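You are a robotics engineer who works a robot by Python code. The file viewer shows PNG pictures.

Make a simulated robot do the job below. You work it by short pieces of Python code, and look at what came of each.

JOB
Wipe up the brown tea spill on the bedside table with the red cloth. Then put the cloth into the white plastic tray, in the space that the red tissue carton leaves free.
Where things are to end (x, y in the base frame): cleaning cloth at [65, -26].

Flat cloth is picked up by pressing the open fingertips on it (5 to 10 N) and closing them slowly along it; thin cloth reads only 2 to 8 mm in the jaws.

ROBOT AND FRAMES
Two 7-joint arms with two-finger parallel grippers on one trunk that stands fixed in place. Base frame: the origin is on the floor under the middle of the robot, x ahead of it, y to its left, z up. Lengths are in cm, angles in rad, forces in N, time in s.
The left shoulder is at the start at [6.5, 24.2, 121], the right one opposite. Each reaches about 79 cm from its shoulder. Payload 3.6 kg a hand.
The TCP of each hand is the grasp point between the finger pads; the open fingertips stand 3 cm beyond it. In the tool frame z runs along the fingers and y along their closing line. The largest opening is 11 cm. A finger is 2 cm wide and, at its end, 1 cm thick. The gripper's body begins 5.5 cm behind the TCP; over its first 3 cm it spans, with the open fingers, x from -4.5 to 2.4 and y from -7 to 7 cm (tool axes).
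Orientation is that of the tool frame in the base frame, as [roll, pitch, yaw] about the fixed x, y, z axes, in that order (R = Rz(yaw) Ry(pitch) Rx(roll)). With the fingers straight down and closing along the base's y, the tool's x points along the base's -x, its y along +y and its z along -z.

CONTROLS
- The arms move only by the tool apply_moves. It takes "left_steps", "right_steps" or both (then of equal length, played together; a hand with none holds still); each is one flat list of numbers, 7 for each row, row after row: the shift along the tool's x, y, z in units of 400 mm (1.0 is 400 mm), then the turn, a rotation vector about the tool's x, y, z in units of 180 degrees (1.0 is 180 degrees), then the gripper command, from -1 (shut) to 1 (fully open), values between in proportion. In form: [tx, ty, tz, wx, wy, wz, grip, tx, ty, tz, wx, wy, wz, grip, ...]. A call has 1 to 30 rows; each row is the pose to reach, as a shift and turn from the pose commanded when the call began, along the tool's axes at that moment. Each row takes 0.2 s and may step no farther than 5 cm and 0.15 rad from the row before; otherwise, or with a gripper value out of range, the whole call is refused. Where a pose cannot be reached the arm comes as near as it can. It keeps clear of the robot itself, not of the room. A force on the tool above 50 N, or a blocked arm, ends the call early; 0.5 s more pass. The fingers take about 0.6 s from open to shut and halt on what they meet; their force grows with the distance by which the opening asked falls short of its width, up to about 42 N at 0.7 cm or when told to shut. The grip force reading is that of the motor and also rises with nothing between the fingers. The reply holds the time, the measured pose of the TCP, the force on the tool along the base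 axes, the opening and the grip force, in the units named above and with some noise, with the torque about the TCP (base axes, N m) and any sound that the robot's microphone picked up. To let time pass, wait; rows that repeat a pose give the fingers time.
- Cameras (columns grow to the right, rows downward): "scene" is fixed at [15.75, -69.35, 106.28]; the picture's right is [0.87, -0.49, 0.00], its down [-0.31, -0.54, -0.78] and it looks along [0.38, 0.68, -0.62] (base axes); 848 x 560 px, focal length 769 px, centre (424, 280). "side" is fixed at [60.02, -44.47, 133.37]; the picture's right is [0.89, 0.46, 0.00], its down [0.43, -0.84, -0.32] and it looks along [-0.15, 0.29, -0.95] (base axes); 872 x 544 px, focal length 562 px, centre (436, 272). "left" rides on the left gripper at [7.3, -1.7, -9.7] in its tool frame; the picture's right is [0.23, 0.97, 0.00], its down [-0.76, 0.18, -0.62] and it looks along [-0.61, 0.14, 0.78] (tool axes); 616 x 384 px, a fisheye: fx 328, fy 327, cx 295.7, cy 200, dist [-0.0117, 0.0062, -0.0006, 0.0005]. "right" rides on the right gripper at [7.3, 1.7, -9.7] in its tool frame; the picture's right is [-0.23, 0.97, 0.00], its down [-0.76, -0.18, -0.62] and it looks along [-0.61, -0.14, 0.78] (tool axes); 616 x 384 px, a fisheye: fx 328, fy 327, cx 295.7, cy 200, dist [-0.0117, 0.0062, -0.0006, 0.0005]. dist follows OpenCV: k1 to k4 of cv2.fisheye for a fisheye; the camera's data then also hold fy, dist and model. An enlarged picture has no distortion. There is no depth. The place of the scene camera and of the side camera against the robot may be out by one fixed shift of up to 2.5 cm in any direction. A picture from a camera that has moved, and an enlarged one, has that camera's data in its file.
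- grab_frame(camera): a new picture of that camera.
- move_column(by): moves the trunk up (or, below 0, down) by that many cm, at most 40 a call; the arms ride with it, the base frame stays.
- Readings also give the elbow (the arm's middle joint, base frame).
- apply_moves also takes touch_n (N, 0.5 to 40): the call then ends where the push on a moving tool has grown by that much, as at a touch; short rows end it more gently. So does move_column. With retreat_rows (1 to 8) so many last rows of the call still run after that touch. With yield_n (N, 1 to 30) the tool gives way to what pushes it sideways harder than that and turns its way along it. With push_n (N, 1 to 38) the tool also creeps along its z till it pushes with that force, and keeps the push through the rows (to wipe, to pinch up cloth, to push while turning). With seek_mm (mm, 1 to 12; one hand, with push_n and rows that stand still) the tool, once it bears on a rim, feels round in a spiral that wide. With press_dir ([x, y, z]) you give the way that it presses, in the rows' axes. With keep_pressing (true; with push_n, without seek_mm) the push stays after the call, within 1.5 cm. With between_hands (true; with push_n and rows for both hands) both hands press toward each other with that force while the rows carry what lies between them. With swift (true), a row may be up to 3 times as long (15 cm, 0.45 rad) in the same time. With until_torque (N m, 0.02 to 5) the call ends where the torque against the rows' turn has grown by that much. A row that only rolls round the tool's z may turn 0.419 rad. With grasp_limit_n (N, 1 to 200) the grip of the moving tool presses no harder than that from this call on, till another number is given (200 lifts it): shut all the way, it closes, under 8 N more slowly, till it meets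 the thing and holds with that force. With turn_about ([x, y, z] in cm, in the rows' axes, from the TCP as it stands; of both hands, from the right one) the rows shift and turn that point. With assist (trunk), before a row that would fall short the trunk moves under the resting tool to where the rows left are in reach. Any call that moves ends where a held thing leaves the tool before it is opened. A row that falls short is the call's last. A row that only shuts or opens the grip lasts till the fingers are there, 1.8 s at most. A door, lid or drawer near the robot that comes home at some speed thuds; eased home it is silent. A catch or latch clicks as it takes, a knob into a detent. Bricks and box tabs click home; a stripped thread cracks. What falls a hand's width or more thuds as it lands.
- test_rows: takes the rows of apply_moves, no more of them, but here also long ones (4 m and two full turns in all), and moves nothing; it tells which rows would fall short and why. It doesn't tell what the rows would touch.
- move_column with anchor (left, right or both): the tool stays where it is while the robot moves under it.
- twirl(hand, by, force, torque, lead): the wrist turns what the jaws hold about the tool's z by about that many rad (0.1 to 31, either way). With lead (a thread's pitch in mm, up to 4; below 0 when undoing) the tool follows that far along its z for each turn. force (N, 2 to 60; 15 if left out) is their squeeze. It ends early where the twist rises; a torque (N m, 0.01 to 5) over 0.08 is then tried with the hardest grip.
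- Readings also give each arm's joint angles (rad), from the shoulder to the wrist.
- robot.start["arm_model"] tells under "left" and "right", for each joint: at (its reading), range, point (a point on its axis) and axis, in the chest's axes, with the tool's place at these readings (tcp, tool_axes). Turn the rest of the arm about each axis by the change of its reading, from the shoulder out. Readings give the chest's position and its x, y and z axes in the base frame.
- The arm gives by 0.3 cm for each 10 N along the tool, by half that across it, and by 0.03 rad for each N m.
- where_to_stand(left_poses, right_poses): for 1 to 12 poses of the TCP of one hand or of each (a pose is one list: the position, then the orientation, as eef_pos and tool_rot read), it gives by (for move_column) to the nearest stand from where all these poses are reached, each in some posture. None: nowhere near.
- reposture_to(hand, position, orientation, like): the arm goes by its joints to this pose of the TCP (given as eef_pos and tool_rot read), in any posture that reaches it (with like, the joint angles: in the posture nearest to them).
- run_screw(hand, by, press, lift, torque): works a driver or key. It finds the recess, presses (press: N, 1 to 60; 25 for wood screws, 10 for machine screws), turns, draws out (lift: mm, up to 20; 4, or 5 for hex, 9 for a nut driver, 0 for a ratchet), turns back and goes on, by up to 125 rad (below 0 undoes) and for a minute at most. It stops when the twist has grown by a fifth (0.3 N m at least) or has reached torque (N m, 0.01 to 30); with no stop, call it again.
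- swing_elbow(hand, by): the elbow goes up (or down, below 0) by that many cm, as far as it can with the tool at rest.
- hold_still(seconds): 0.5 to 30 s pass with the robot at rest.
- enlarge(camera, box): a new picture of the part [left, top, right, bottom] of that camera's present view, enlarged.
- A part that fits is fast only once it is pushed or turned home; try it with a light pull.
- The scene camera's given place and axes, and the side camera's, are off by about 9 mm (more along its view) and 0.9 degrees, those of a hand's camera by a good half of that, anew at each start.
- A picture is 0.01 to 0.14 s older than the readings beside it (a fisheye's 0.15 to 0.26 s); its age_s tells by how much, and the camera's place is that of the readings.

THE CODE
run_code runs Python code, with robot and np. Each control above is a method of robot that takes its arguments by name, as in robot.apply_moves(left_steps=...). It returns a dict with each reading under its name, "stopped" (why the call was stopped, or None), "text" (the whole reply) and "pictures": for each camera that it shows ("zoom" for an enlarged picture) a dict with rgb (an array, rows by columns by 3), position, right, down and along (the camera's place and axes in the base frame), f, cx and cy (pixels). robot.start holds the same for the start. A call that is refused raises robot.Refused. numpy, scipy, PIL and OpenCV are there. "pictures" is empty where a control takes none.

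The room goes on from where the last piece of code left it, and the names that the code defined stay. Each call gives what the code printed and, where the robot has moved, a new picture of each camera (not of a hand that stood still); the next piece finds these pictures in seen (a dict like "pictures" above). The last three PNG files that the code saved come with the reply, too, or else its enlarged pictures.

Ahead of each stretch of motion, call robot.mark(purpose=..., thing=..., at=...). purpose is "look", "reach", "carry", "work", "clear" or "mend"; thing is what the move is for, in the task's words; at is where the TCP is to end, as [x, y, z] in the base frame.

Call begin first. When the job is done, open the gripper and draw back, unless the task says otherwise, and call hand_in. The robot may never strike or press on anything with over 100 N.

Request:
begin()

```text
The code runs in /workdir/runs/start0.
clock: 0.0
left_eef_pos: [39.32, 12.09, 67.17]
left_tool_rot: [-3.14, 0.0, -3.141]
left_contact_force: [0.2, 0.9, 0.2]
left_torque: [0.0, 0.01, 0.02]
left_width: 10.99
left_finger_force: 0.0
left_joint angles: [0.213, -0.079, -0.297, 1.422, 0.538, -1.852, 0.892]
left_elbow: [11.8, 21.1, 90.31]
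right_eef_pos: [28.41, -20.16, 67.28]
right_tool_rot: [-3.14, 0.003, -3.141]
right_contact_force: [0.1, 0.4, -0.2]
right_torque: [-0.02, 0.0, -0.02]
right_width: 11.01
right_finger_force: 0.0
right_joint angles: [0.202, 0.642, -0.915, 1.834, 0.935, -1.63, 1.389]
right_elbow: [10.35, -41.29, 95.07]
trunk travel left (down, up): [-32.5, 43.8]
chest position: [4.61, -0.05, 121.19]
chest axes: [[0.992, 0.0, -0.1261], [0.0, 1.0, 0.0001], [0.1261, -0.0001, 0.992]]
at 0 s; pictures: scene, right, left, side
```

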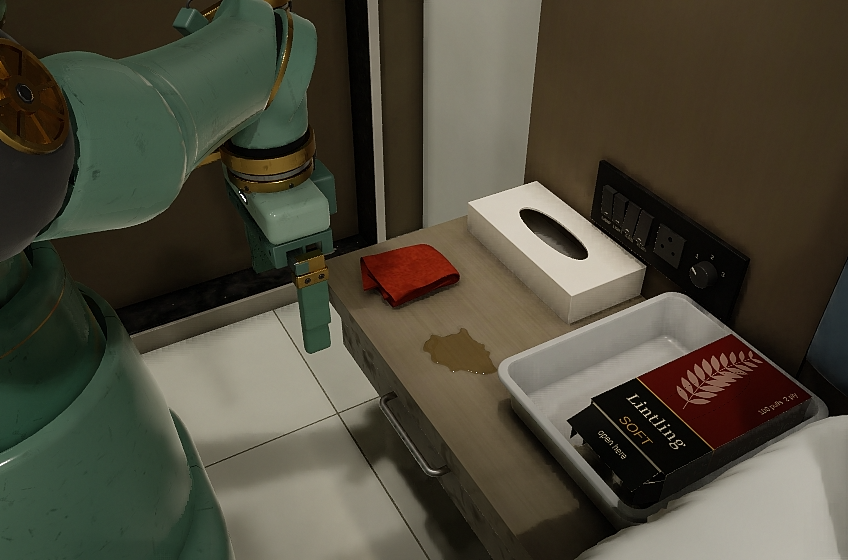

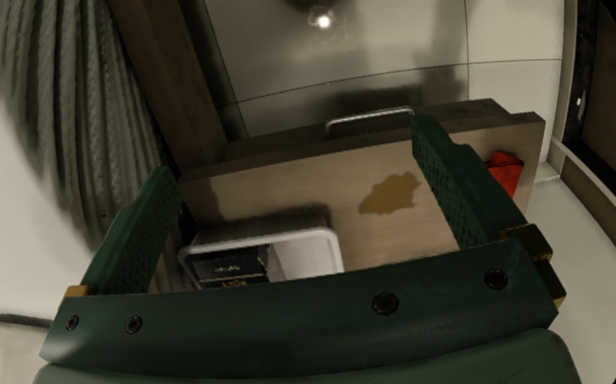

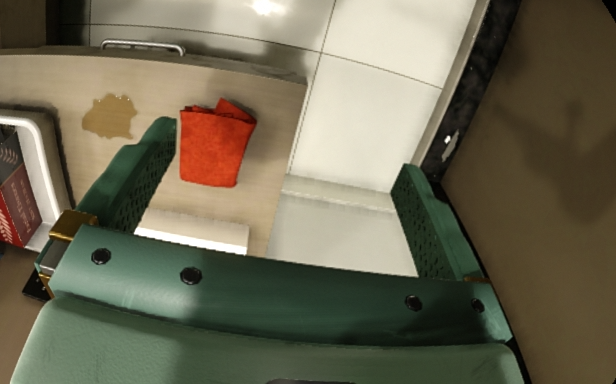

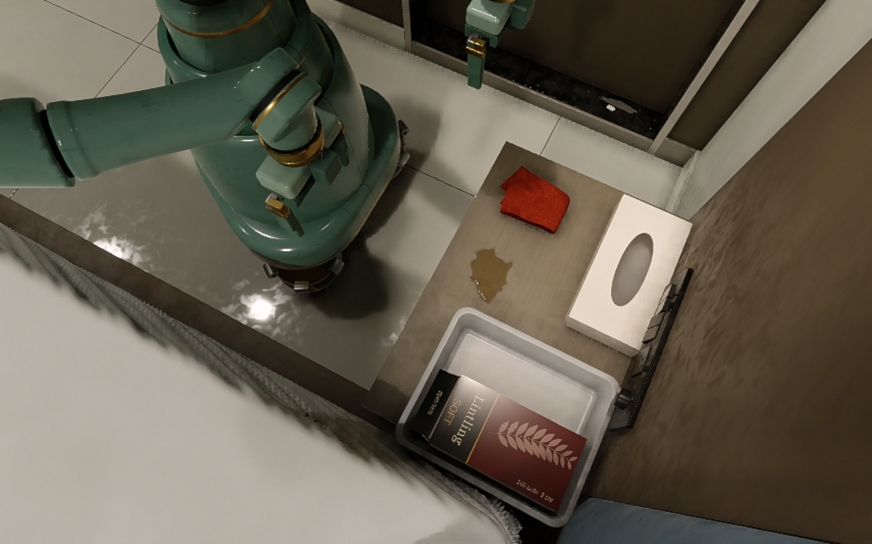

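```python
from PIL import Image
import cv2, json
S=robot.start
print(S.keys())
for k,v in S['pictures'].items():
    print(k,{a:(b if a!='rgb' else b.shape) for a,b in v.items()})
print(S['arm_model'])
z1=robot.enlarge(camera='scene',box=[330,220,490,326])
z2=robot.enlarge(camera='side',box=[470,145,610,245])
z3=robot.enlarge(camera='left',box=[150,80,290,200])
for z in (z1,z2,z3):
    print({a:(b if a!='rgb' else b.shape) for a,b in z['pictures']['zoom'].items()})
```

```text
dict_keys(['stopped', 'text', 'clock', 'left_eef_pos', 'left_tool_rot', 'left_contact_force', 'left_torque', 'left_width', 'left_finger_force', 'left_joint angles', 'left_elbow', 'right_eef_pos', 'right_tool_rot', 'right_contact_force', 'right_torque', 'right_width', 'right_finger_force', 'right_joint angles', 'right_elbow', 'trunk travel left (down, up)', 'chest position', 'chest axes', 'pictures', 'arm_model'])
scene {'position': array([ 15.75, -69.35, 106.28]), 'right': array([ 0.8716, -0.4902,  0.    ]), 'down': array([-0.3063, -0.5447, -0.7807]), 'along': array([ 0.3827,  0.6805, -0.6249]), 'f': 769.3, 'cx': 424.0, 'cy': 280.0, 'age_s': 0.07, 'rgb': (560, 848, 3)}
right {'position': array([ 21.13, -18.36,  77.15]), 'right': array([ 0.2253,  0.9743, -0.0013]), 'down': array([ 0.7608, -0.1751,  0.6248]), 'along': array([ 0.6085, -0.1418, -0.7807]), 'f': 328.0, 'cx': 295.7, 'cy': 200.0, 'fy': 327.0, 'dist': array([-0.0117,  0.0062, -0.0006,  0.0005]), 'model': 'fisheye', 'age_s': 0.223, 'rgb': (384, 616, 3)}
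left {'position': array([31.99, 10.43, 76.79]), 'right': array([-2.263e-01,  9.740e-01, -5.000e-04]), 'down': array([0.7615, 0.1773, 0.6235]), 'along': array([ 0.6075,  0.1407, -0.7818]), 'f': 328.0, 'cx': 295.7, 'cy': 200.0, 'fy': 327.0, 'dist': array([-0.0117,  0.0062, -0.0006,  0.0005]), 'model': 'fisheye', 'age_s': 0.234, 'rgb': (384, 616, 3)}
side {'position': array([ 60.02, -44.47, 133.37]), 'right': array([0.8883, 0.4593, 0.    ]), 'down': array([ 0.435 , -0.8413, -0.321 ]), 'along': array([-0.1474,  0.2852, -0.9471]), 'f': 561.5, 'cx': 436.0, 'cy': 272.0, 'age_s': 0.105, 'rgb': (544, 872, 3)}
{'left': {'at': [0.2138, -0.07802, -0.29688, 1.42157, 0.53809, -1.85179, 0.89186], 'range': [[-1.15192, 2.96706], [-0.40143, 2.56563], [-2.56563, 2.56563], [0.03491, 2.51327], [-2.86234, 2.86234], [-2.86234, 2.86234], [-3.00197, 3.00197]], 'point': [[1.95, 17.38, 0.02], [1.95, 24.18, 0.02], [3.94, 23.45, -9.1], [11.27, 20.9, -29.72], [20.24, 18.03, -31.9], [38.86, 12.16, -30.37], [39.56, 12.15, -35.83]], 'axis': [[0.0, -1.0, 0.0001], [0.9772, 0.0, 0.2125], [-0.2118, 0.0781, 0.9742], [-0.3018, -0.9533, 0.0108], [-0.9507, 0.3001, -0.0782], [-0.7316, -0.5438, 0.4112], [-0.1261, 0.0, 0.992]], 'slides': [False, False, False, False, False, False, False], 'tcp': [41.26, 12.15, -49.22], 'tool_axes': [[-0.992, 0.0, -0.1261], [0.0, 1.0, 0.0], [0.1261, 0.0, -0.992]]}, 'right': {'at': [0.20159, 0.64228, -0.91455, 1.83382, 0.9348, -1.63084, 1.38981], 'range': [[-1.15192, 2.96706], [-0.40143, 2.56563], [-2.56563, 2.56563], [0.03491, 2.51327], [-2.86234, 2.86234], [-2.86234, 2.86234], [-3.00197, 3.00197]], 'point': [[1.95, -17.36, 0.02], [1.95, -24.16, 0.02], [3.46, -29.77, -7.32], [8.99, -41.0, -25.45], [15.74, -35.13, -29.09], [28.03, -20.08, -31.57], [28.73, -20.09, -37.03]], 'axis': [[0.0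, -1.0, 0.0001], [-0.9797, 0.0, -0.2006], [0.1606, -0.5992, -0.7844], [0.7029, -0.4885, 0.5171], [0.6274, 0.7683, -0.127], [0.9088, -0.1551, -0.3873], [0.1275, -0.001, -0.9918]], 'slides': [False, False, False, False, False, False, False], 'tcp': [30.45, -20.1, -50.42], 'tool_axes': [[-0.9918, -0.0015, -0.1275], [-0.0013, 1.0, -0.0012], [0.1275, -0.001, -0.9918]]}}
{'position': array([ 15.75, -69.35, 106.28]), 'right': array([ 0.8716, -0.4902,  0.    ]), 'down': array([-0.3063, -0.5447, -0.7807]), 'along': array([ 0.3827,  0.6805, -0.6249]), 'f': 4064.2, 'cx': 498.0, 'cy': 317.0, 'age_s': 0.07, 'rgb': (560, 848, 3)}
{'position': array([ 60.02, -44.47, 133.37]), 'right': array([0.8883, 0.4593, 0.    ]), 'down': array([ 0.435 , -0.8413, -0.321 ]), 'along': array([-0.1474,  0.2852, -0.9471]), 'f': 3054.5, 'cx': -129.8, 'cy': 690.9, 'age_s': 0.105, 'rgb': (544, 872, 3)}
{'position': array([31.99, 10.43, 76.79]), 'right': array([-2.263e-01,  9.740e-01, -5.000e-04]), 'down': array([0.7615, 0.1773, 0.6235]), 'along': array([ 0.6075,  0.1407, -0.7818]), 'f': 1268.4, 'cx': 637.9, 'cy': 571.4, 'age_s': 0.234, 'rgb': (616, 616, 3)}
at 0 s; pictures: 002_zoom.png, 003_zoom.png, 004_zoom.png
```

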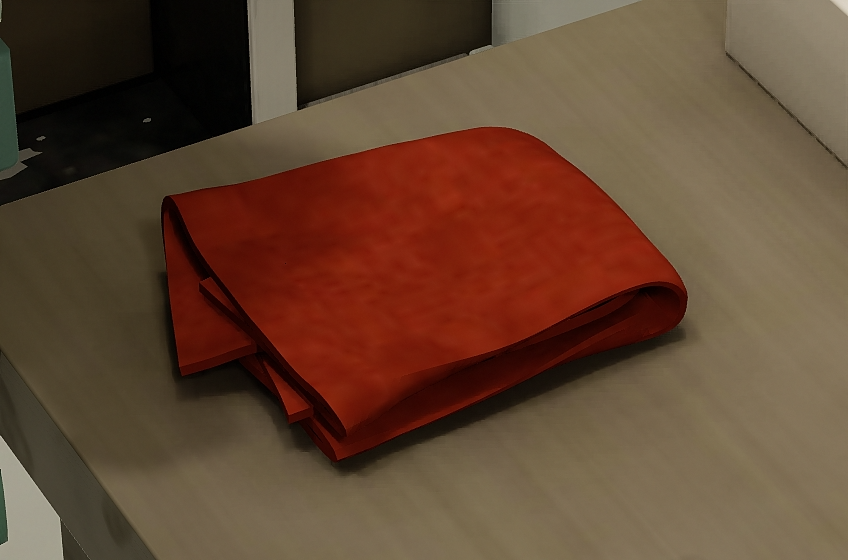

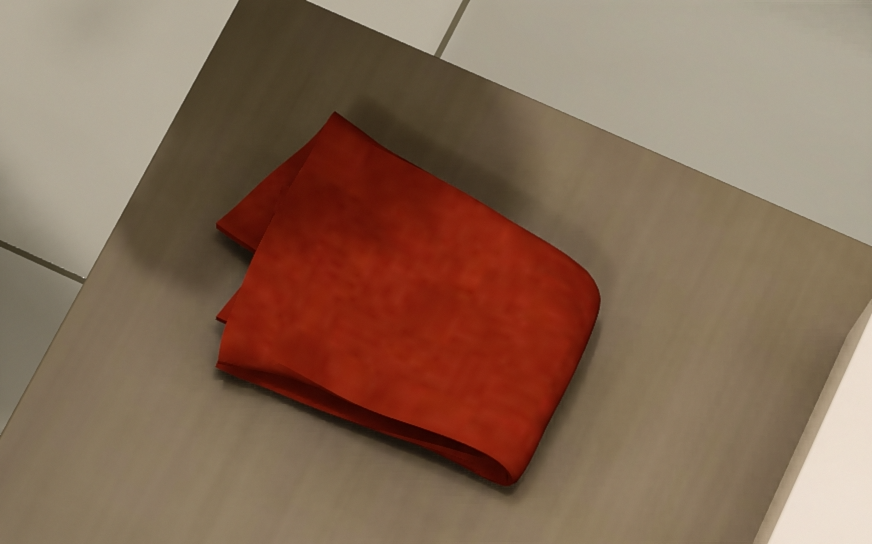

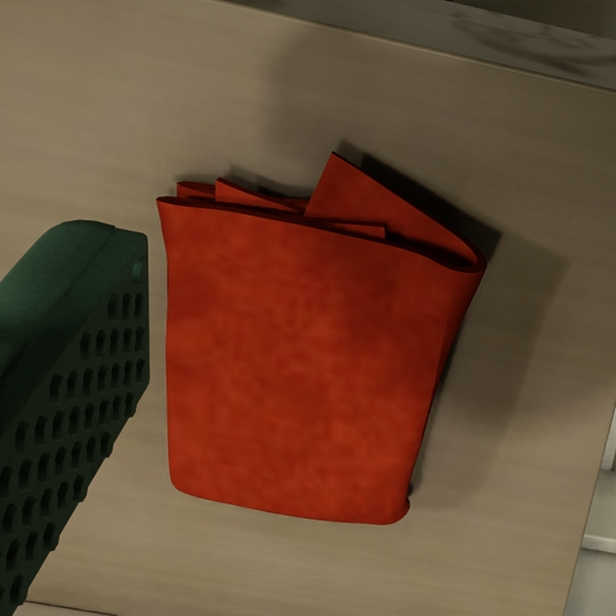

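```python
P0=S['pictures']
Zc={'scene':z1['pictures']['zoom'],'side':z2['pictures']['zoom'],'left':z3['pictures']['zoom']}
def ray(p,u,v):
    if p.get('model')=='fisheye':
        K=np.array([[p['f'],0,p['cx']],[0,p['fy'],p['cy']],[0,0,1.]])
        x,y=cv2.fisheye.undistortPoints(np.array([[[u,v]]],float),K,np.array(p['dist'],float))[0,0]
    else:
        x=(u-p['cx'])/p['f'];y=(v-p['cy'])/p.get('fy',p['f'])
    d=x*np.array(p['right'])+y*np.array(p['down'])+np.array(p['along'])
    return np.array(p['position'],float),d/np.linalg.norm(d)
def proj(p,X):
    d=np.array(X,float)-p['position']
    c=np.array([d@p['right'],d@p['down'],d@p['along']])
    if p.get('model')=='fisheye':
        K=np.array([[p['f'],0,p['cx']],[0,p['fy'],p['cy']],[0,0,1.]])
        return cv2.fisheye.distortPoints(np.array([[c[:2]/c[2]]]),K,np.array(p['dist'],float))[0,0]
    return np.array([p['cx']+p['f']*c[0]/c[2],p['cy']+p['f']*c[1]/c[2]])
def tri(*obs):
    A=np.zeros((3,3));b=np.zeros(3);R=[ray(*o) for o in obs]
    for o,d in R:
        M=np.eye(3)-np.outer(d,d);A+=M;b+=M@o
    X=np.linalg.solve(A,b)
    return X.round(2),[round(float(np.linalg.norm(np.cross(X-o,d))),2) for o,d in R]
def onz(p,u,v,z):
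    o,d=ray(p,u,v);return (o+d*(z-o[2])/d[2]).round(2)
print('corner lower tip',tri((Zc['scene'],182,371),(Zc['side'],217,225),(Zc['left'],333,153)))
print('fold tip',tri((Zc['scene'],167,197),(Zc['side'],335,113),(Zc['left'],484,265)))
print('small tip',tri((Zc['scene'],289,418),(Zc['side'],217,319),(Zc['left'],217,179)))
print('top tip',tri((Zc['scene'],345,433),(Zc['side'],218,362),(Zc['left'],157,199)))
print('table corner',tri((P0['side'],506,141),(P0['left'],307,84),(P0['right'],545,120)))
z4=robot.enlarge(camera='scene',box=[400,305,520,385])
z5=robot.enlarge(camera='side',box=[420,230,566,321])
z6=robot.enlarge(camera='left',box=[60,70,160,160])
Zs={'scene':z4['pictures']['zoom'],'side':z5['pictures']['zoom'],'left':z6['pictures']['zoom']}
```

```text
corner lower tip (array([47.98,  4.6 , 39.6 ]), [0.52, 0.46, 0.48])
fold tip (array([49.92,  9.56, 41.09]), [0.64, 0.48, 0.6])
small tip (array([49.47,  1.32, 39.8 ]), [0.54, 0.5, 0.47])
top tip (array([50.25, -0.32, 40.22]), [0.51, 0.48, 0.41])
table corner (array([44.34, 14.89, 38.46]), [0.86, 0.45, 0.97])
at 0 s; pictures: 005_zoom.png, 006_zoom.png, 007_zoom.png
```

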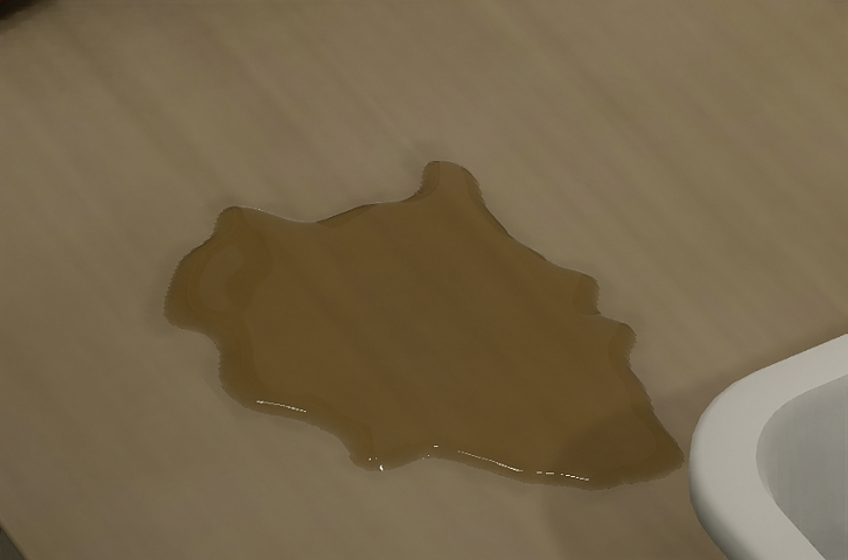

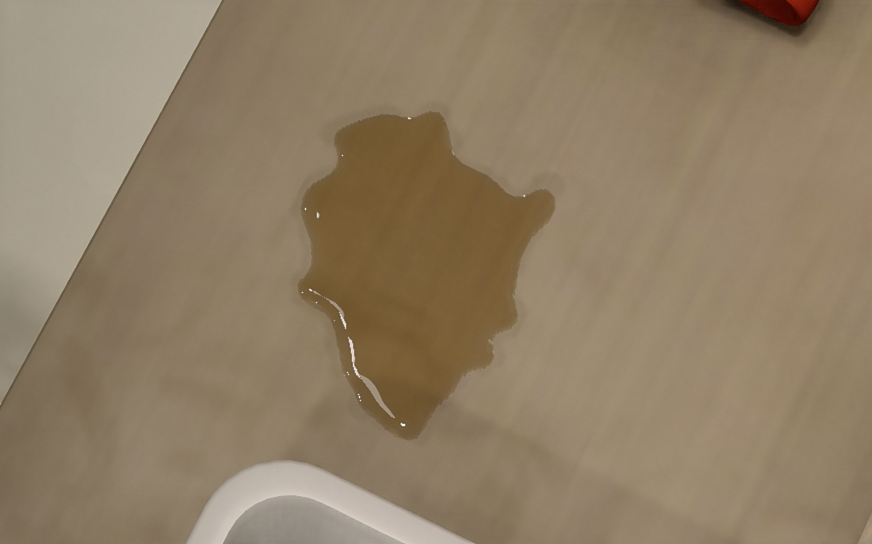

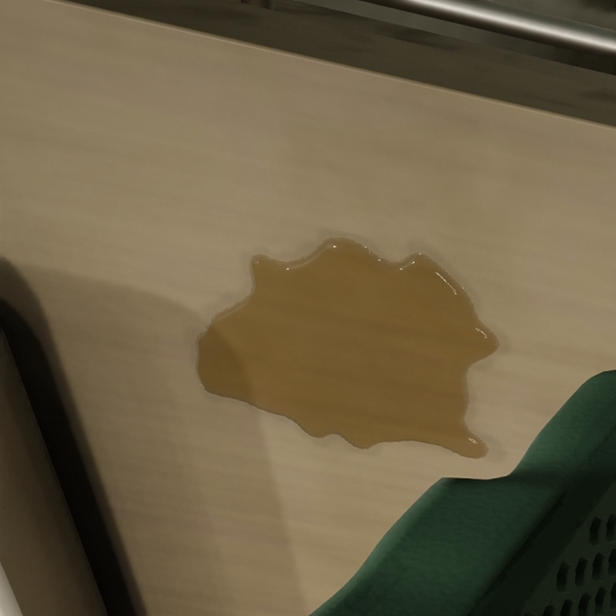

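```python
z7=robot.enlarge(camera='right',box=[330,150,440,240]);Zs['right']=z7['pictures']['zoom']
z8=robot.enlarge(camera='side',box=[330,290,700,530])
z9=robot.enlarge(camera='scene',box=[480,280,848,540])
Zt={'side':z8['pictures']['zoom'],'scene':z9['pictures']['zoom']}
```

```text
at 0 s; pictures: 008_zoom.png, 009_zoom.png, 010_zoom.png
```

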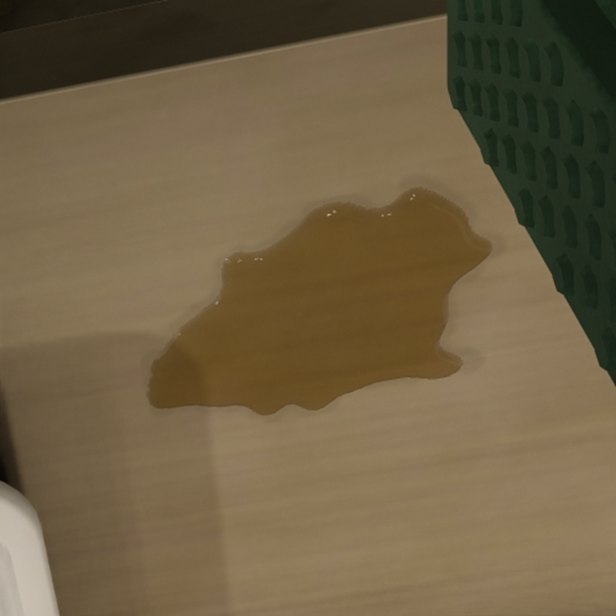

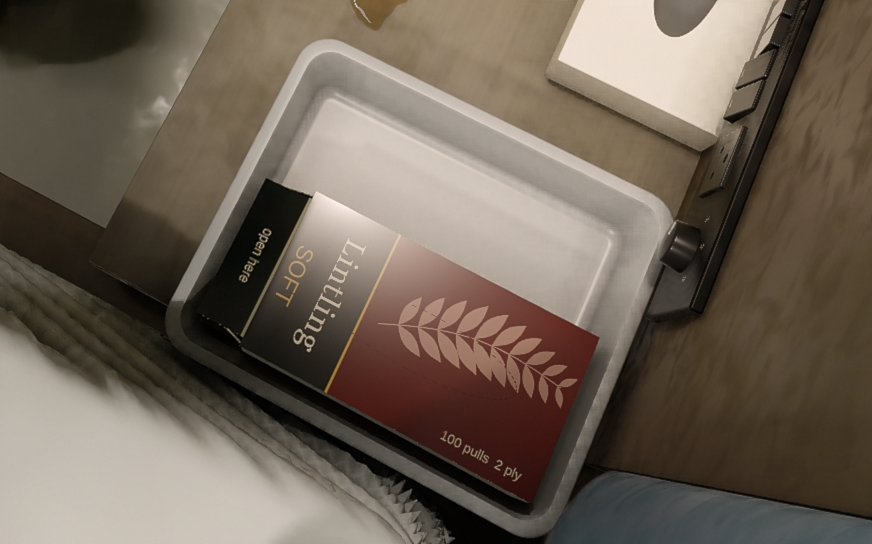

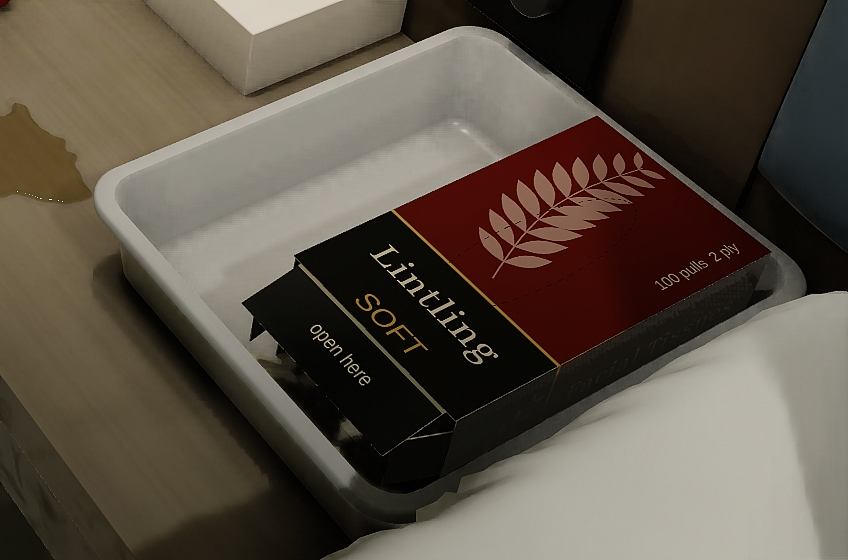

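```python
za=robot.enlarge(camera='scene',box=[240,240,400,365])['pictures']['zoom']
zb=robot.enlarge(camera='side',box=[410,10,556,101])['pictures']['zoom']
zc=robot.enlarge(camera='side',box=[210,150,356,241])['pictures']['zoom']
from scipy.spatial.transform import Rotation as Rot
def fingerpts(r,h):
    p=np.array(r[h+'_eef_pos']);R=Rot.from_euler('xyz',r[h+'_tool_rot']).as_matrix();w=r[h+'_width']/2
    return [p+R@np.array([x,s*y,3]) for s in(-1,1) for x in(-1,1) for y in (w,w+1)]
for n,z,h in(('a',za,'right'),('b',zb,'left'),('c',zc,'right')):
    im=z['rgb'].copy()
    for X in fingerpts(S,h):
        u=proj(z,X);cv2.circle(im,(int(u[0]),int(u[1])),3,(255,0,0),-1);print(n,X.round(1),u.round())
    Image.fromarray(im).save(f'f{n}.png')
```

```text
a [ 29.4 -25.7  64.3] [355. 449.]
a [ 29.4 -26.7  64.3] [377. 483.]
a [ 27.4 -25.7  64.3] [249. 488.]
a [ 27.4 -26.7  64.3] [270. 523.]
a [ 29.4 -14.7  64.3] [142. 120.]
a [ 29.4 -13.7  64.3] [125.  93.]
a [ 27.4 -14.7  64.3] [ 46. 151.]
a [ 27.4 -13.7  64.3] [ 29. 124.]
b [40.3  6.6 64.2] [396. 381.]
b [40.3  5.6 64.2] [378. 411.]
b [38.3  6.6 64.2] [324. 350.]
b [38.3  5.6 64.2] [306. 380.]
b [40.3 17.6 64.2] [583.  64.]
b [40.3 18.6 64.2] [600.  36.]
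b [38.3 17.6 64.2] [513.  36.]
b [38.3 18.6 64.2] [530.   8.]
c [ 29.4 -25.7  64.3] [524. 419.]
c [ 29.4 -26.7  64.3] [500. 456.]
c [ 27.4 -25.7  64.3] [448. 382.]
c [ 27.4 -26.7  64.3] [424. 418.]
c [ 29.4 -14.7  64.3] [773.  36.]
c [ 29.4 -13.7  64.3] [795.   3.]
c [ 27.4 -14.7  64.3] [700.   2.]
c [ 27.4 -13.7  64.3] [721. -31.]
at 0 s; pictures: fa.png, fb.png, fc.png
```

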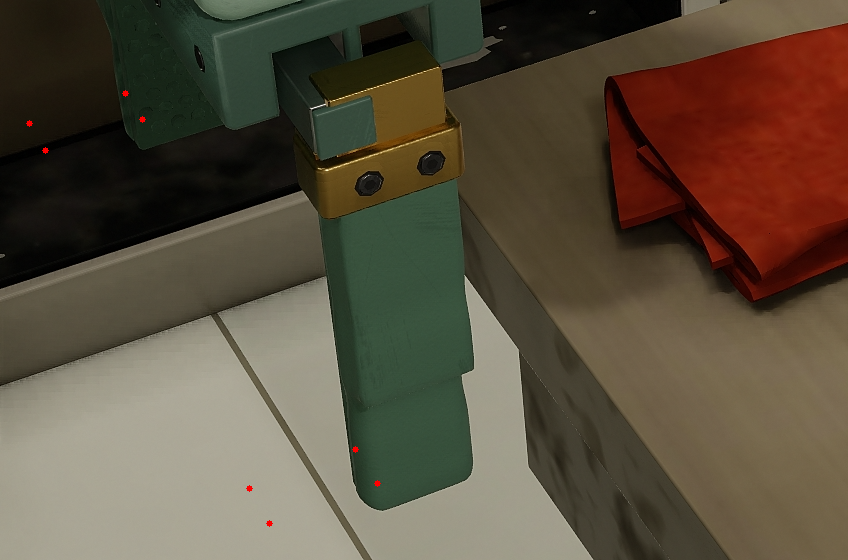

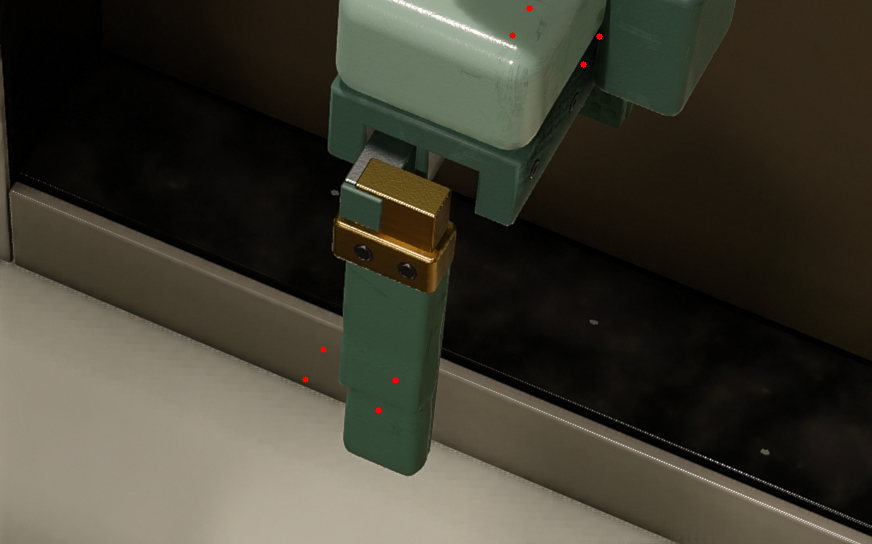

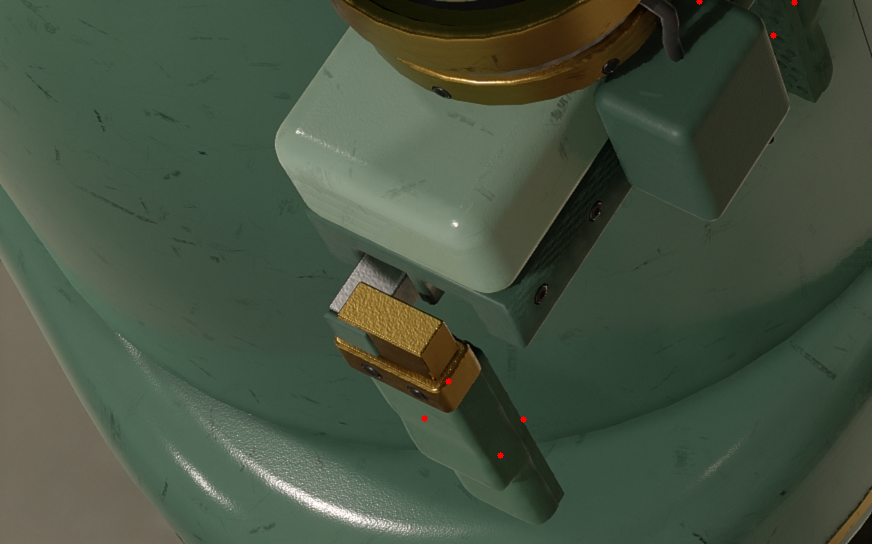

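```python
from scipy.optimize import least_squares
# points: name -> list of (cam, pic, u, v)
obs={
'c1':[('scene',Zc['scene'],182,367),('side',Zc['side'],217,225),('left',Zc['left'],333,153)],
'c2':[('scene',Zc['scene'],167,197),('side',Zc['side'],335,113),('left',Zc['left'],482,269)],
'c3':[('scene',Zc['scene'],289,415),('side',Zc['side'],217,318),('left',Zc['left'],217,179)],
'c4':[('scene',Zc['scene'],345,430),('side',Zc['side'],218,362),('left',Zc['left'],157,200)],
's1':[('scene',Zs['scene'],447,163),('side',Zs['side'],551,194),('left',Zs['left'],486,454),('right',Zs['right'],461,366)],
's2':[('scene',Zs['scene'],231,208),('side',Zs['side'],439,113),('left',Zs['left'],497,344),('right',Zs['right'],491,247)],
's3':[('scene',Zs['scene'],364,468),('side',Zs['side'],299,288),('left',Zs['left'],256,256),('right',Zs['right'],229,255)],
's4':[('scene',Zs['scene'],594,279),('side',Zs['side'],516,322),('left',Zs['left'],364,448),('right',Zs['right'],314,409)],
's5':[('scene',Zs['scene'],632,328),('side',Zs['side'],490,363),('left',Zs['left'],317,436),('right',Zs['right'],265,414)],
'tc':[('side',P0['side'],506,141),('left',P0['left'],307,84),('right',P0['right'],545,120)],
}
known=[((28.41,-26.66,64.28),'scene',za,424,497),((28.41,-26.66,64.28),'side',zc,503,510),((39.32,5.59,64.17),'side',zb,381,464)]
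cams=['scene','side','left','right']
def corr(p,c):
    q=dict(p);R=Rot.from_rotvec(c[3:]).as_matrix()
    q['position']=np.array(p['position'])+c[:3]
    for a in('right','down','along'):q[a]=R@np.array(p[a])
    return q
def fit(obs,known,ztab=None):
    names=list(obs)
    X0=[tri(*[(o[1],o[2],o[3]) for o in obs[n]])[0] for n in names]
    def unpack(x):
        sh=x[:3];C={c:x[3+6*i:9+6*i].copy() for i,c in enumerate(cams)}
        pri=list(sh/1.5)
        for c in cams:
            k=1 if c in('scene','side') else .55
            pri+=list(C[c][:3]/(.6*k))+list(C[c][3:]/(.009*k))
            if k==1:C[c][:3]+=sh
        return C,pri,x[27],x[28:].reshape(-1,3)
    def res(x):
        C,r,zt,X=unpack(x)
        def e(c,p,u,v,P,s):
            o,d=ray(corr(p,C[c]),u,v);return list(np.cross(P-o,d)/s)
        for n,P in zip(names,X):
            for c,p,u,v in obs[n]: r+=e(c,p,u,v,P,.1 if n!='tc' else .2)
            if n[0]=='s' or n=='tc': r.append((P[2]-zt)/.1)
        for P,c,p,u,v in known: r+=e(c,p,u,v,np.array(P),.15)
        if ztab: r.append((zt-ztab)/.1)
        return np.array(r)
    s=least_squares(res,np.r_[np.zeros(27),39,np.ravel(X0)])
    C,_,zt,X=unpack(s.x)
    print('cost',s.cost,'table z',zt,'+-',np.sqrt(np.linalg.inv(s.jac.T@s.jac)[27,27]),'shift',s.x[:3])
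    for n,P in zip(names,X):print(n,P.round(2))
    for c in cams:print(c,C[c].round(3))
    return C,zt
C,zt=fit(obs,known)
def cp(c,p):return corr(p,C[c])
```

```text
cost 8.836713188178106 table z 39.81718172517344 +- 0.34636798465646024 shift [-1.66838631  0.50214398  0.47813397]
c1 [46.67  4.79 40.9 ]
c2 [48.58  9.58 42.48]
c3 [48.14  1.58 41.04]
c4 [ 4.892e+01 -2.000e-02  4.144e+01]
s1 [54.99 -7.27 39.82]
s2 [50.88 -6.48 39.83]
s3 [ 49.61 -13.37  39.8 ]
s4 [ 55.72 -11.34  39.8 ]
s5 [ 55.59 -12.78  39.81]
tc [43.32 14.6  39.83]
scene [-2.079e+00  1.670e-01  6.840e-01 -3.000e-03 -8.000e-03 -1.000e-03]
side [-1.525  0.917  0.349  0.002  0.     0.003]
left [-0.313  0.03   0.312 -0.001  0.001 -0.005]
right [ 0.079  0.218 -0.408  0.     0.002  0.001]
at 0 s; pictures: none, as the robot has not moved
```

```python
def topview(p,z,x0=38,x1=88,y0=-50,y1=20,s=14,grid=5):
    # picture: columns = -y, rows = -x
    ys=np.arange(y1,y0,-1/s);xs=np.arange(x1,x0,-1/s)
    Y,X=np.meshgrid(ys,xs);D=np.stack([X,Y,np.full_like(X,z)],-1)-p['position']
    a=D@p['right']/(D@p['along']);b=D@p['down']/(D@p['along'])
    if p.get('model')=='fisheye':
        r=np.hypot(a,b)+1e-9;t=np.arctan(r);k=p['dist'];td=t*(1+k[0]*t**2+k[1]*t**4+k[2]*t**6+k[3]*t**8);a=a*td/r;b=b*td/r
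    im=cv2.remap(p['rgb'],(p['cx']+p['f']*a).astype('f4'),(p['cy']+p.get('fy',p['f'])*b).astype('f4'),cv2.INTER_CUBIC)
    if grid:
      for x in range(int(np.ceil(x0/grid)*grid),int(x1),grid):
        r=int((x1-x)*s);cv2.line(im,(0,r),(im.shape[1],r),(0,200,255),1);cv2.putText(im,str(x),(2,r-2),0,.45,(255,255,0))
      for y in range(int(np.ceil(y0/grid)*grid),int(y1),grid):
        c=int((y1-y)*s);cv2.line(im,(c,0),(c,im.shape[0]),(0,200,255),1);cv2.putText(im,str(y),(c+2,12),0,.45,(255,255,0))
    return im
Image.fromarray(topview(cp('side',P0['side']),zt)).save('top.png')
Image.fromarray(topview(cp('side',Zc['side']),zt+1.8,42,66,-6,16,30,2)).save('top2.png')
Image.fromarray(topview(cp('side',Zs['side']),zt,42,64,-24,0,30,2)).save('top3.png')
sd=cp('side',Zt['side']);sc=cp('scene',Zt['scene'])
print('carton corners',tri((sd,317,192),(sc,294,257)),tri((sd,599,337),(sc,598,116)),tri((sd,531,503),(sc,770,253)),tri((sd,242,347),(sc,455,419)))
print('flap',tri((sd,266,179),(sc,243,302)))
print('white box',tri((sd,558,58),(sc,253,34)),tri((sd,547,79),(sc,245,95)))
sd0=cp('side',P0['side']);sc0=cp('scene',P0['scene'])
print('white box far',tri((sd0,624,194),(sc0,468,203)),tri((sd0,691,223),(sc0,537,181)))
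for z in (44,45,46,47):
    print(z,'rim outer side',onz(sd,350,44,z),onz(sd,650,192,z),'scene',onz(sc,130,160,z),onz(sc,445,30,z))
```

```text
carton corners (array([ 56.18, -30.21,  47.44]), [0.05, 0.05]) (array([ 76.64, -30.18,  47.59]), [0.02, 0.02]) (array([ 76.69, -41.27,  47.43]), [0.11, 0.11]) (array([ 56.29, -41.3 ,  47.51]), [0.17, 0.17])
flap (array([ 52.67, -30.91,  46.83]), [0.07, 0.07])
white box (array([ 67.25, -13.27,  44.71]), [0.03, 0.03]) (array([ 67.56, -13.33,  39.73]), [0.12, 0.12])
white box far (array([67.21, 11.56, 44.6 ]), [0.06, 0.06]) (array([79.48, 11.34, 45.01]), [0.17, 0.17])
44 rim outer side [ 53.45 -19.03  44.  ] [ 76.83 -18.94  44.  ] scene [ 55.31 -17.98  44.  ] [ 78.19 -17.91  44.  ]
45 rim outer side [ 53.5 -19.3  45. ] [ 76.63 -19.22  45.  ] scene [ 54.65 -18.8   45.  ] [ 77.16 -18.72  45.  ]
46 rim outer side [ 53.56 -19.57  46.  ] [ 76.42 -19.49  46.  ] scene [ 53.99 -19.61  46.  ] [ 76.14 -19.54  46.  ]
47 rim outer side [ 53.61 -19.85  47.  ] [ 76.22 -19.76  47.  ] scene [ 53.33 -20.42  47.  ] [ 75.11 -20.35  47.  ]
at 0 s; pictures: top.png, top2.png, top3.png
```

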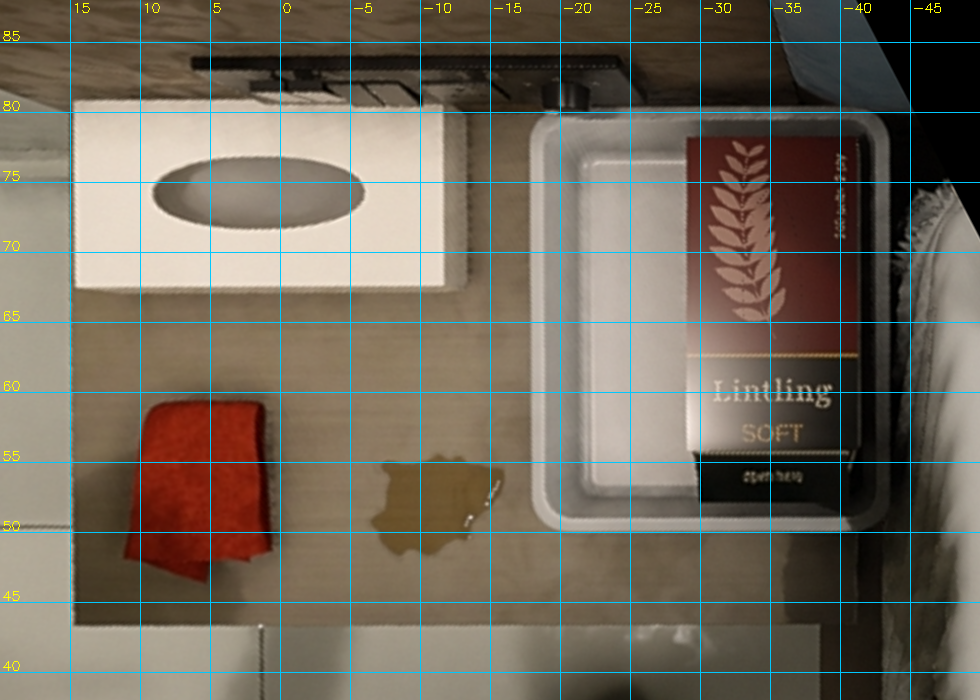

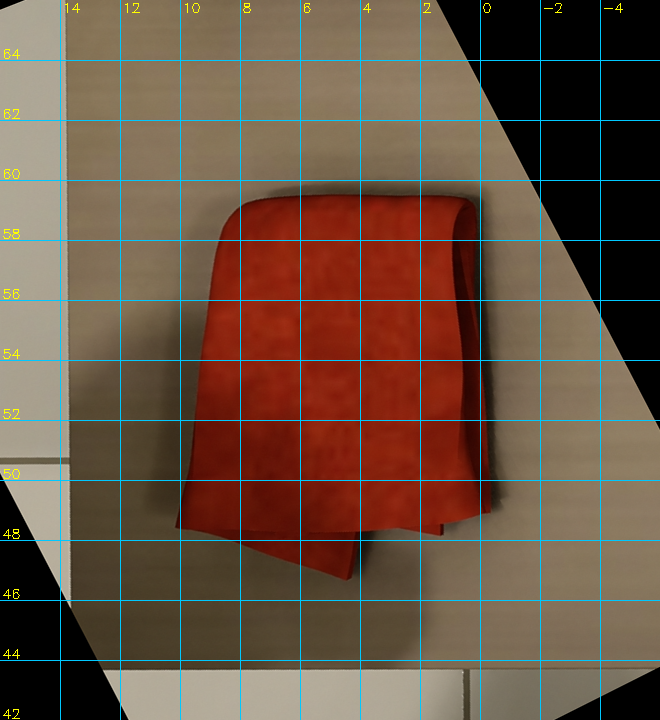

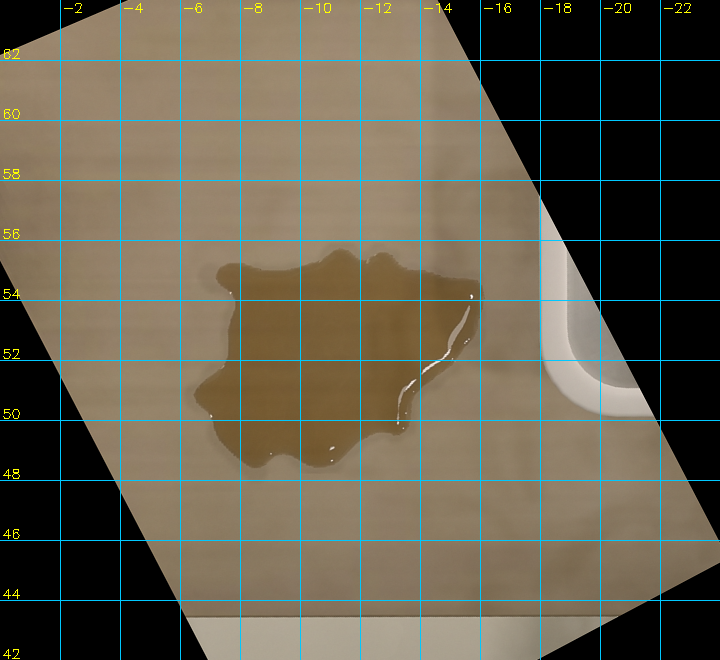

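```python
dn=[-np.pi,0,-np.pi]
poses=[[54,4.7,43]+dn,[54,4.7,52]+dn,[49,-15,43]+dn,[56,-15,43]+dn,[65,-25.7,44]+dn,[65,-25.7,58]+dn]
print(robot.where_to_stand(right_poses=poses)['text'])
for p in poses: print(p[:3],robot.where_to_stand(right_poses=[p])['text'])
print('left',robot.where_to_stand(left_poses=poses)['text'])
robot.enlarge(camera='left',box=[170,88,265,135])
robot.enlarge(camera='right',box=[470,135,550,215])
robot.enlarge(camera='scene',box=[345,232,470,315])
```

```text
by: -30.0
[54, 4.7, 43] by: -30.0
[54, 4.7, 52] by: -30.0
[49, -15, 43] by: -30.0
[56, -15, 43] by: -30.0
[65, -25.7, 44] by: -30.0
[65, -25.7, 58] by: -30.0
left by: None
at 0 s; pictures: scene, side, 022_zoom.png, 023_zoom.png, 024_zoom.png
```

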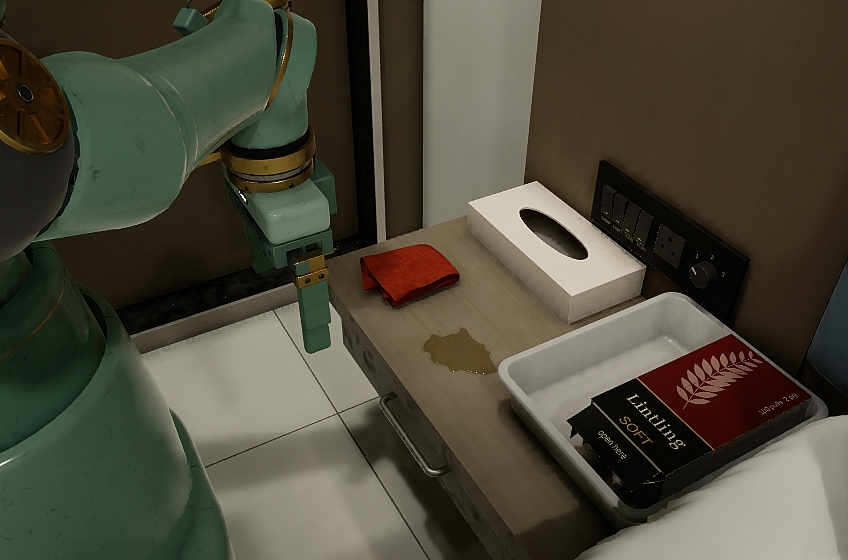

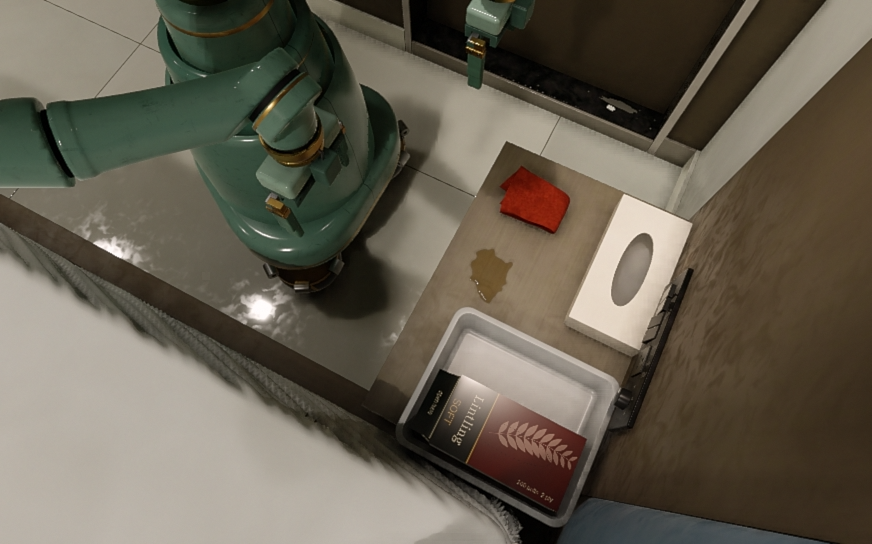

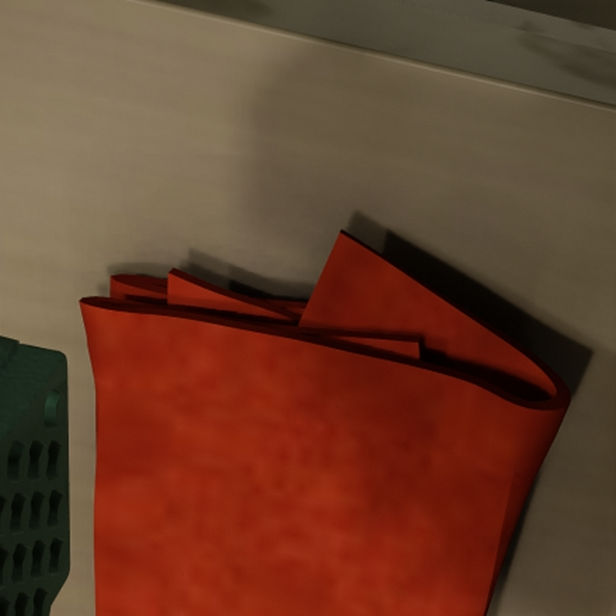

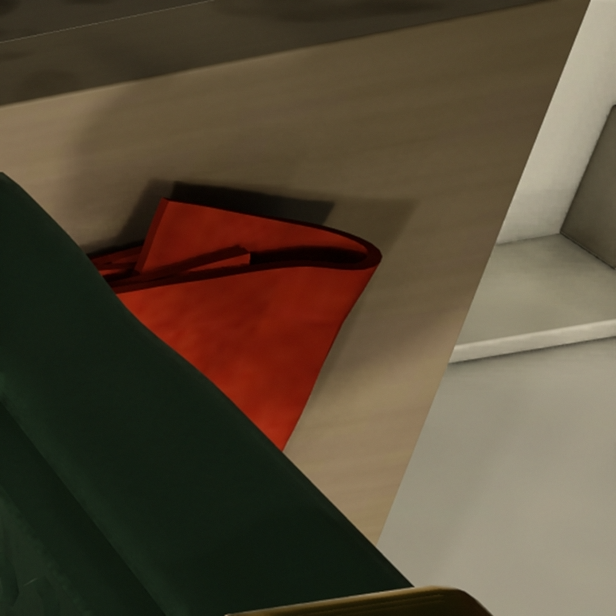

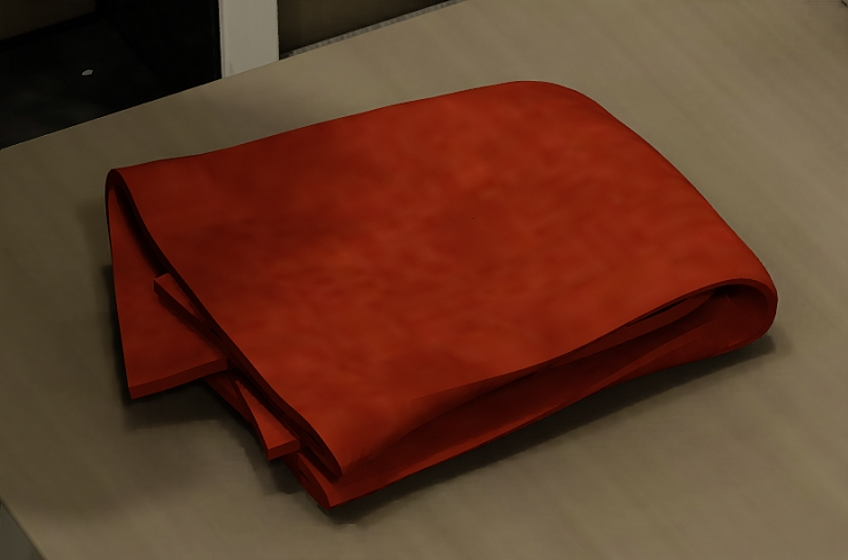

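```python
print('left skirting',onz(sd0,410,68,0),onz(sd0,560,115,0),onz(sd0,680,168,0))
print('scene skirting',onz(sc0,140,354,0),onz(sc0,295,304,0))
for z in (45,50,55,60):print('bed edge z',z,onz(sd0,100,305,z),onz(sd0,300,420,z),onz(sd0,480,520,z),'scene',onz(sc0,600,548,z),onz(sc0,720,475,z),onz(sc0,840,418,z))
print('base',onz(sd0,310,285,10),onz(sd0,400,140,10))
DN=Rot.from_euler('xyz',dn)
cmd={h:[np.array(S[h+'_eef_pos'],float),Rot.from_euler('xyz',S[h+'_tool_rot'])] for h in('left','right')}
def G(w):return 2*w/11-1
def rows(h,pts):
    p0,R0=cmd[h];out=[]
    for p,R,w in pts:
        out+=list(R0.inv().apply(np.array(p,float)-p0)/40)+list((R0.inv()*R).as_rotvec()/np.pi)+[float(np.clip(G(w),-1,1))]
    return [float(a) for a in out]
for p in ([42,-8,67],[45,-6,67],[48,-4,67],[50,-2,70],[54,4.7,50],[54,4.7,43],[65,-25.7,44]):
    print(p,robot.test_rows(right_steps=rows('right',[(p,DN,11)]))['text'])
for x in (45,50,55,60,65,70,75,80,85,90):
    print(x,[robot.where_to_stand(right_poses=[[x,-24,z]+dn])['text'] for z in (30,43,55,67)])
```

```text
left skirting [ 2.32 48.43  0.  ] [46.81 53.83  0.  ] [82.04 53.43  0.  ]
scene skirting [19.41 53.77  0.  ] [51.99 53.27  0.  ]
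bed edge z 45 [ -1.55 -47.12  45.  ] [ 37.16 -47.54  45.  ] [ 67.79 -47.45  45.  ] scene [ 47.13 -43.15  45.  ] [ 62.66 -42.62  45.  ] [ 79.39 -43.48  45.  ]
bed edge z 50 [  1.83 -46.91  50.  ] [ 38.36 -47.31  50.  ] [ 67.26 -47.23  50.  ] scene [ 44.43 -45.25  50.  ] [ 58.71 -44.76  50.  ] [ 74.09 -45.56  50.  ]
bed edge z 55 [  5.22 -46.71  55.  ] [ 39.56 -47.09  55.  ] [ 66.74 -47.01  55.  ] scene [ 41.73 -47.35  55.  ] [ 54.76 -46.9   55.  ] [ 68.78 -47.63  55.  ]
bed edge z 60 [  8.6  -46.51  60.  ] [ 40.76 -46.86  60.  ] [ 66.22 -46.79  60.  ] scene [ 39.03 -49.45  60.  ] [ 50.8  -49.05  60.  ] [ 63.48 -49.71  60.  ]
base [ 14.74 -22.32  10.  ] [14.71 21.04 10.  ]
[42, -8, 67] every row is in reach
[45, -6, 67] every row is in reach
[48, -4, 67] every row is in reach
[50, -2, 70] every row is in reach
[54, 4.7, 50] right hand would fall short: row 1 (row 1: the arm is stretched; short by 17.3 cm and 0.0 rad; the last pose is in reach with the trunk moved by -25.0 cm; with assist the robot looks for a place from which the rows are in reach)
[54, 4.7, 43] right hand would fall short: row 1 (row 1: the arm is stretched; short by 21.9 cm and 0.0 rad; the last pose is in reach with the trunk moved by -30.0 cm; with assist the robot looks for a place from which the rows are in reach)
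[65, -25.7, 44] right hand would fall short: row 1 (row 1: the arm is stretched; short by 23.0 cm and 0.0 rad; the last pose is in reach with the trunk moved by -30.0 cm; with assist the robot looks for a place from which the rows are in reach)
45 ['by: -30.0', 'by: -30.0', 'by: -20.0', 'by: -10.0']
50 ['by: -30.0', 'by: -30.0', 'by: -20.0', 'by: -10.0']
55 ['by: -30.0', 'by: -30.0', 'by: -20.0', 'by: -20.0']
60 ['by: None', 'by: -30.0', 'by: -30.0', 'by: -20.0']
65 ['by: None', 'by: -30.0', 'by: -30.0', 'by: -30.0']
70 ['by: None', 'by: None', 'by: -30.0', 'by: -30.0']
75 ['by: None', 'by: None', 'by: None', 'by: -30.0']
80 ['by: None', 'by: None', 'by: None', 'by: None']
85 ['by: None', 'by: None', 'by: None', 'by: None']
90 ['by: None', 'by: None', 'by: None', 'by: None']
at 0 s; pictures: scene, side
```

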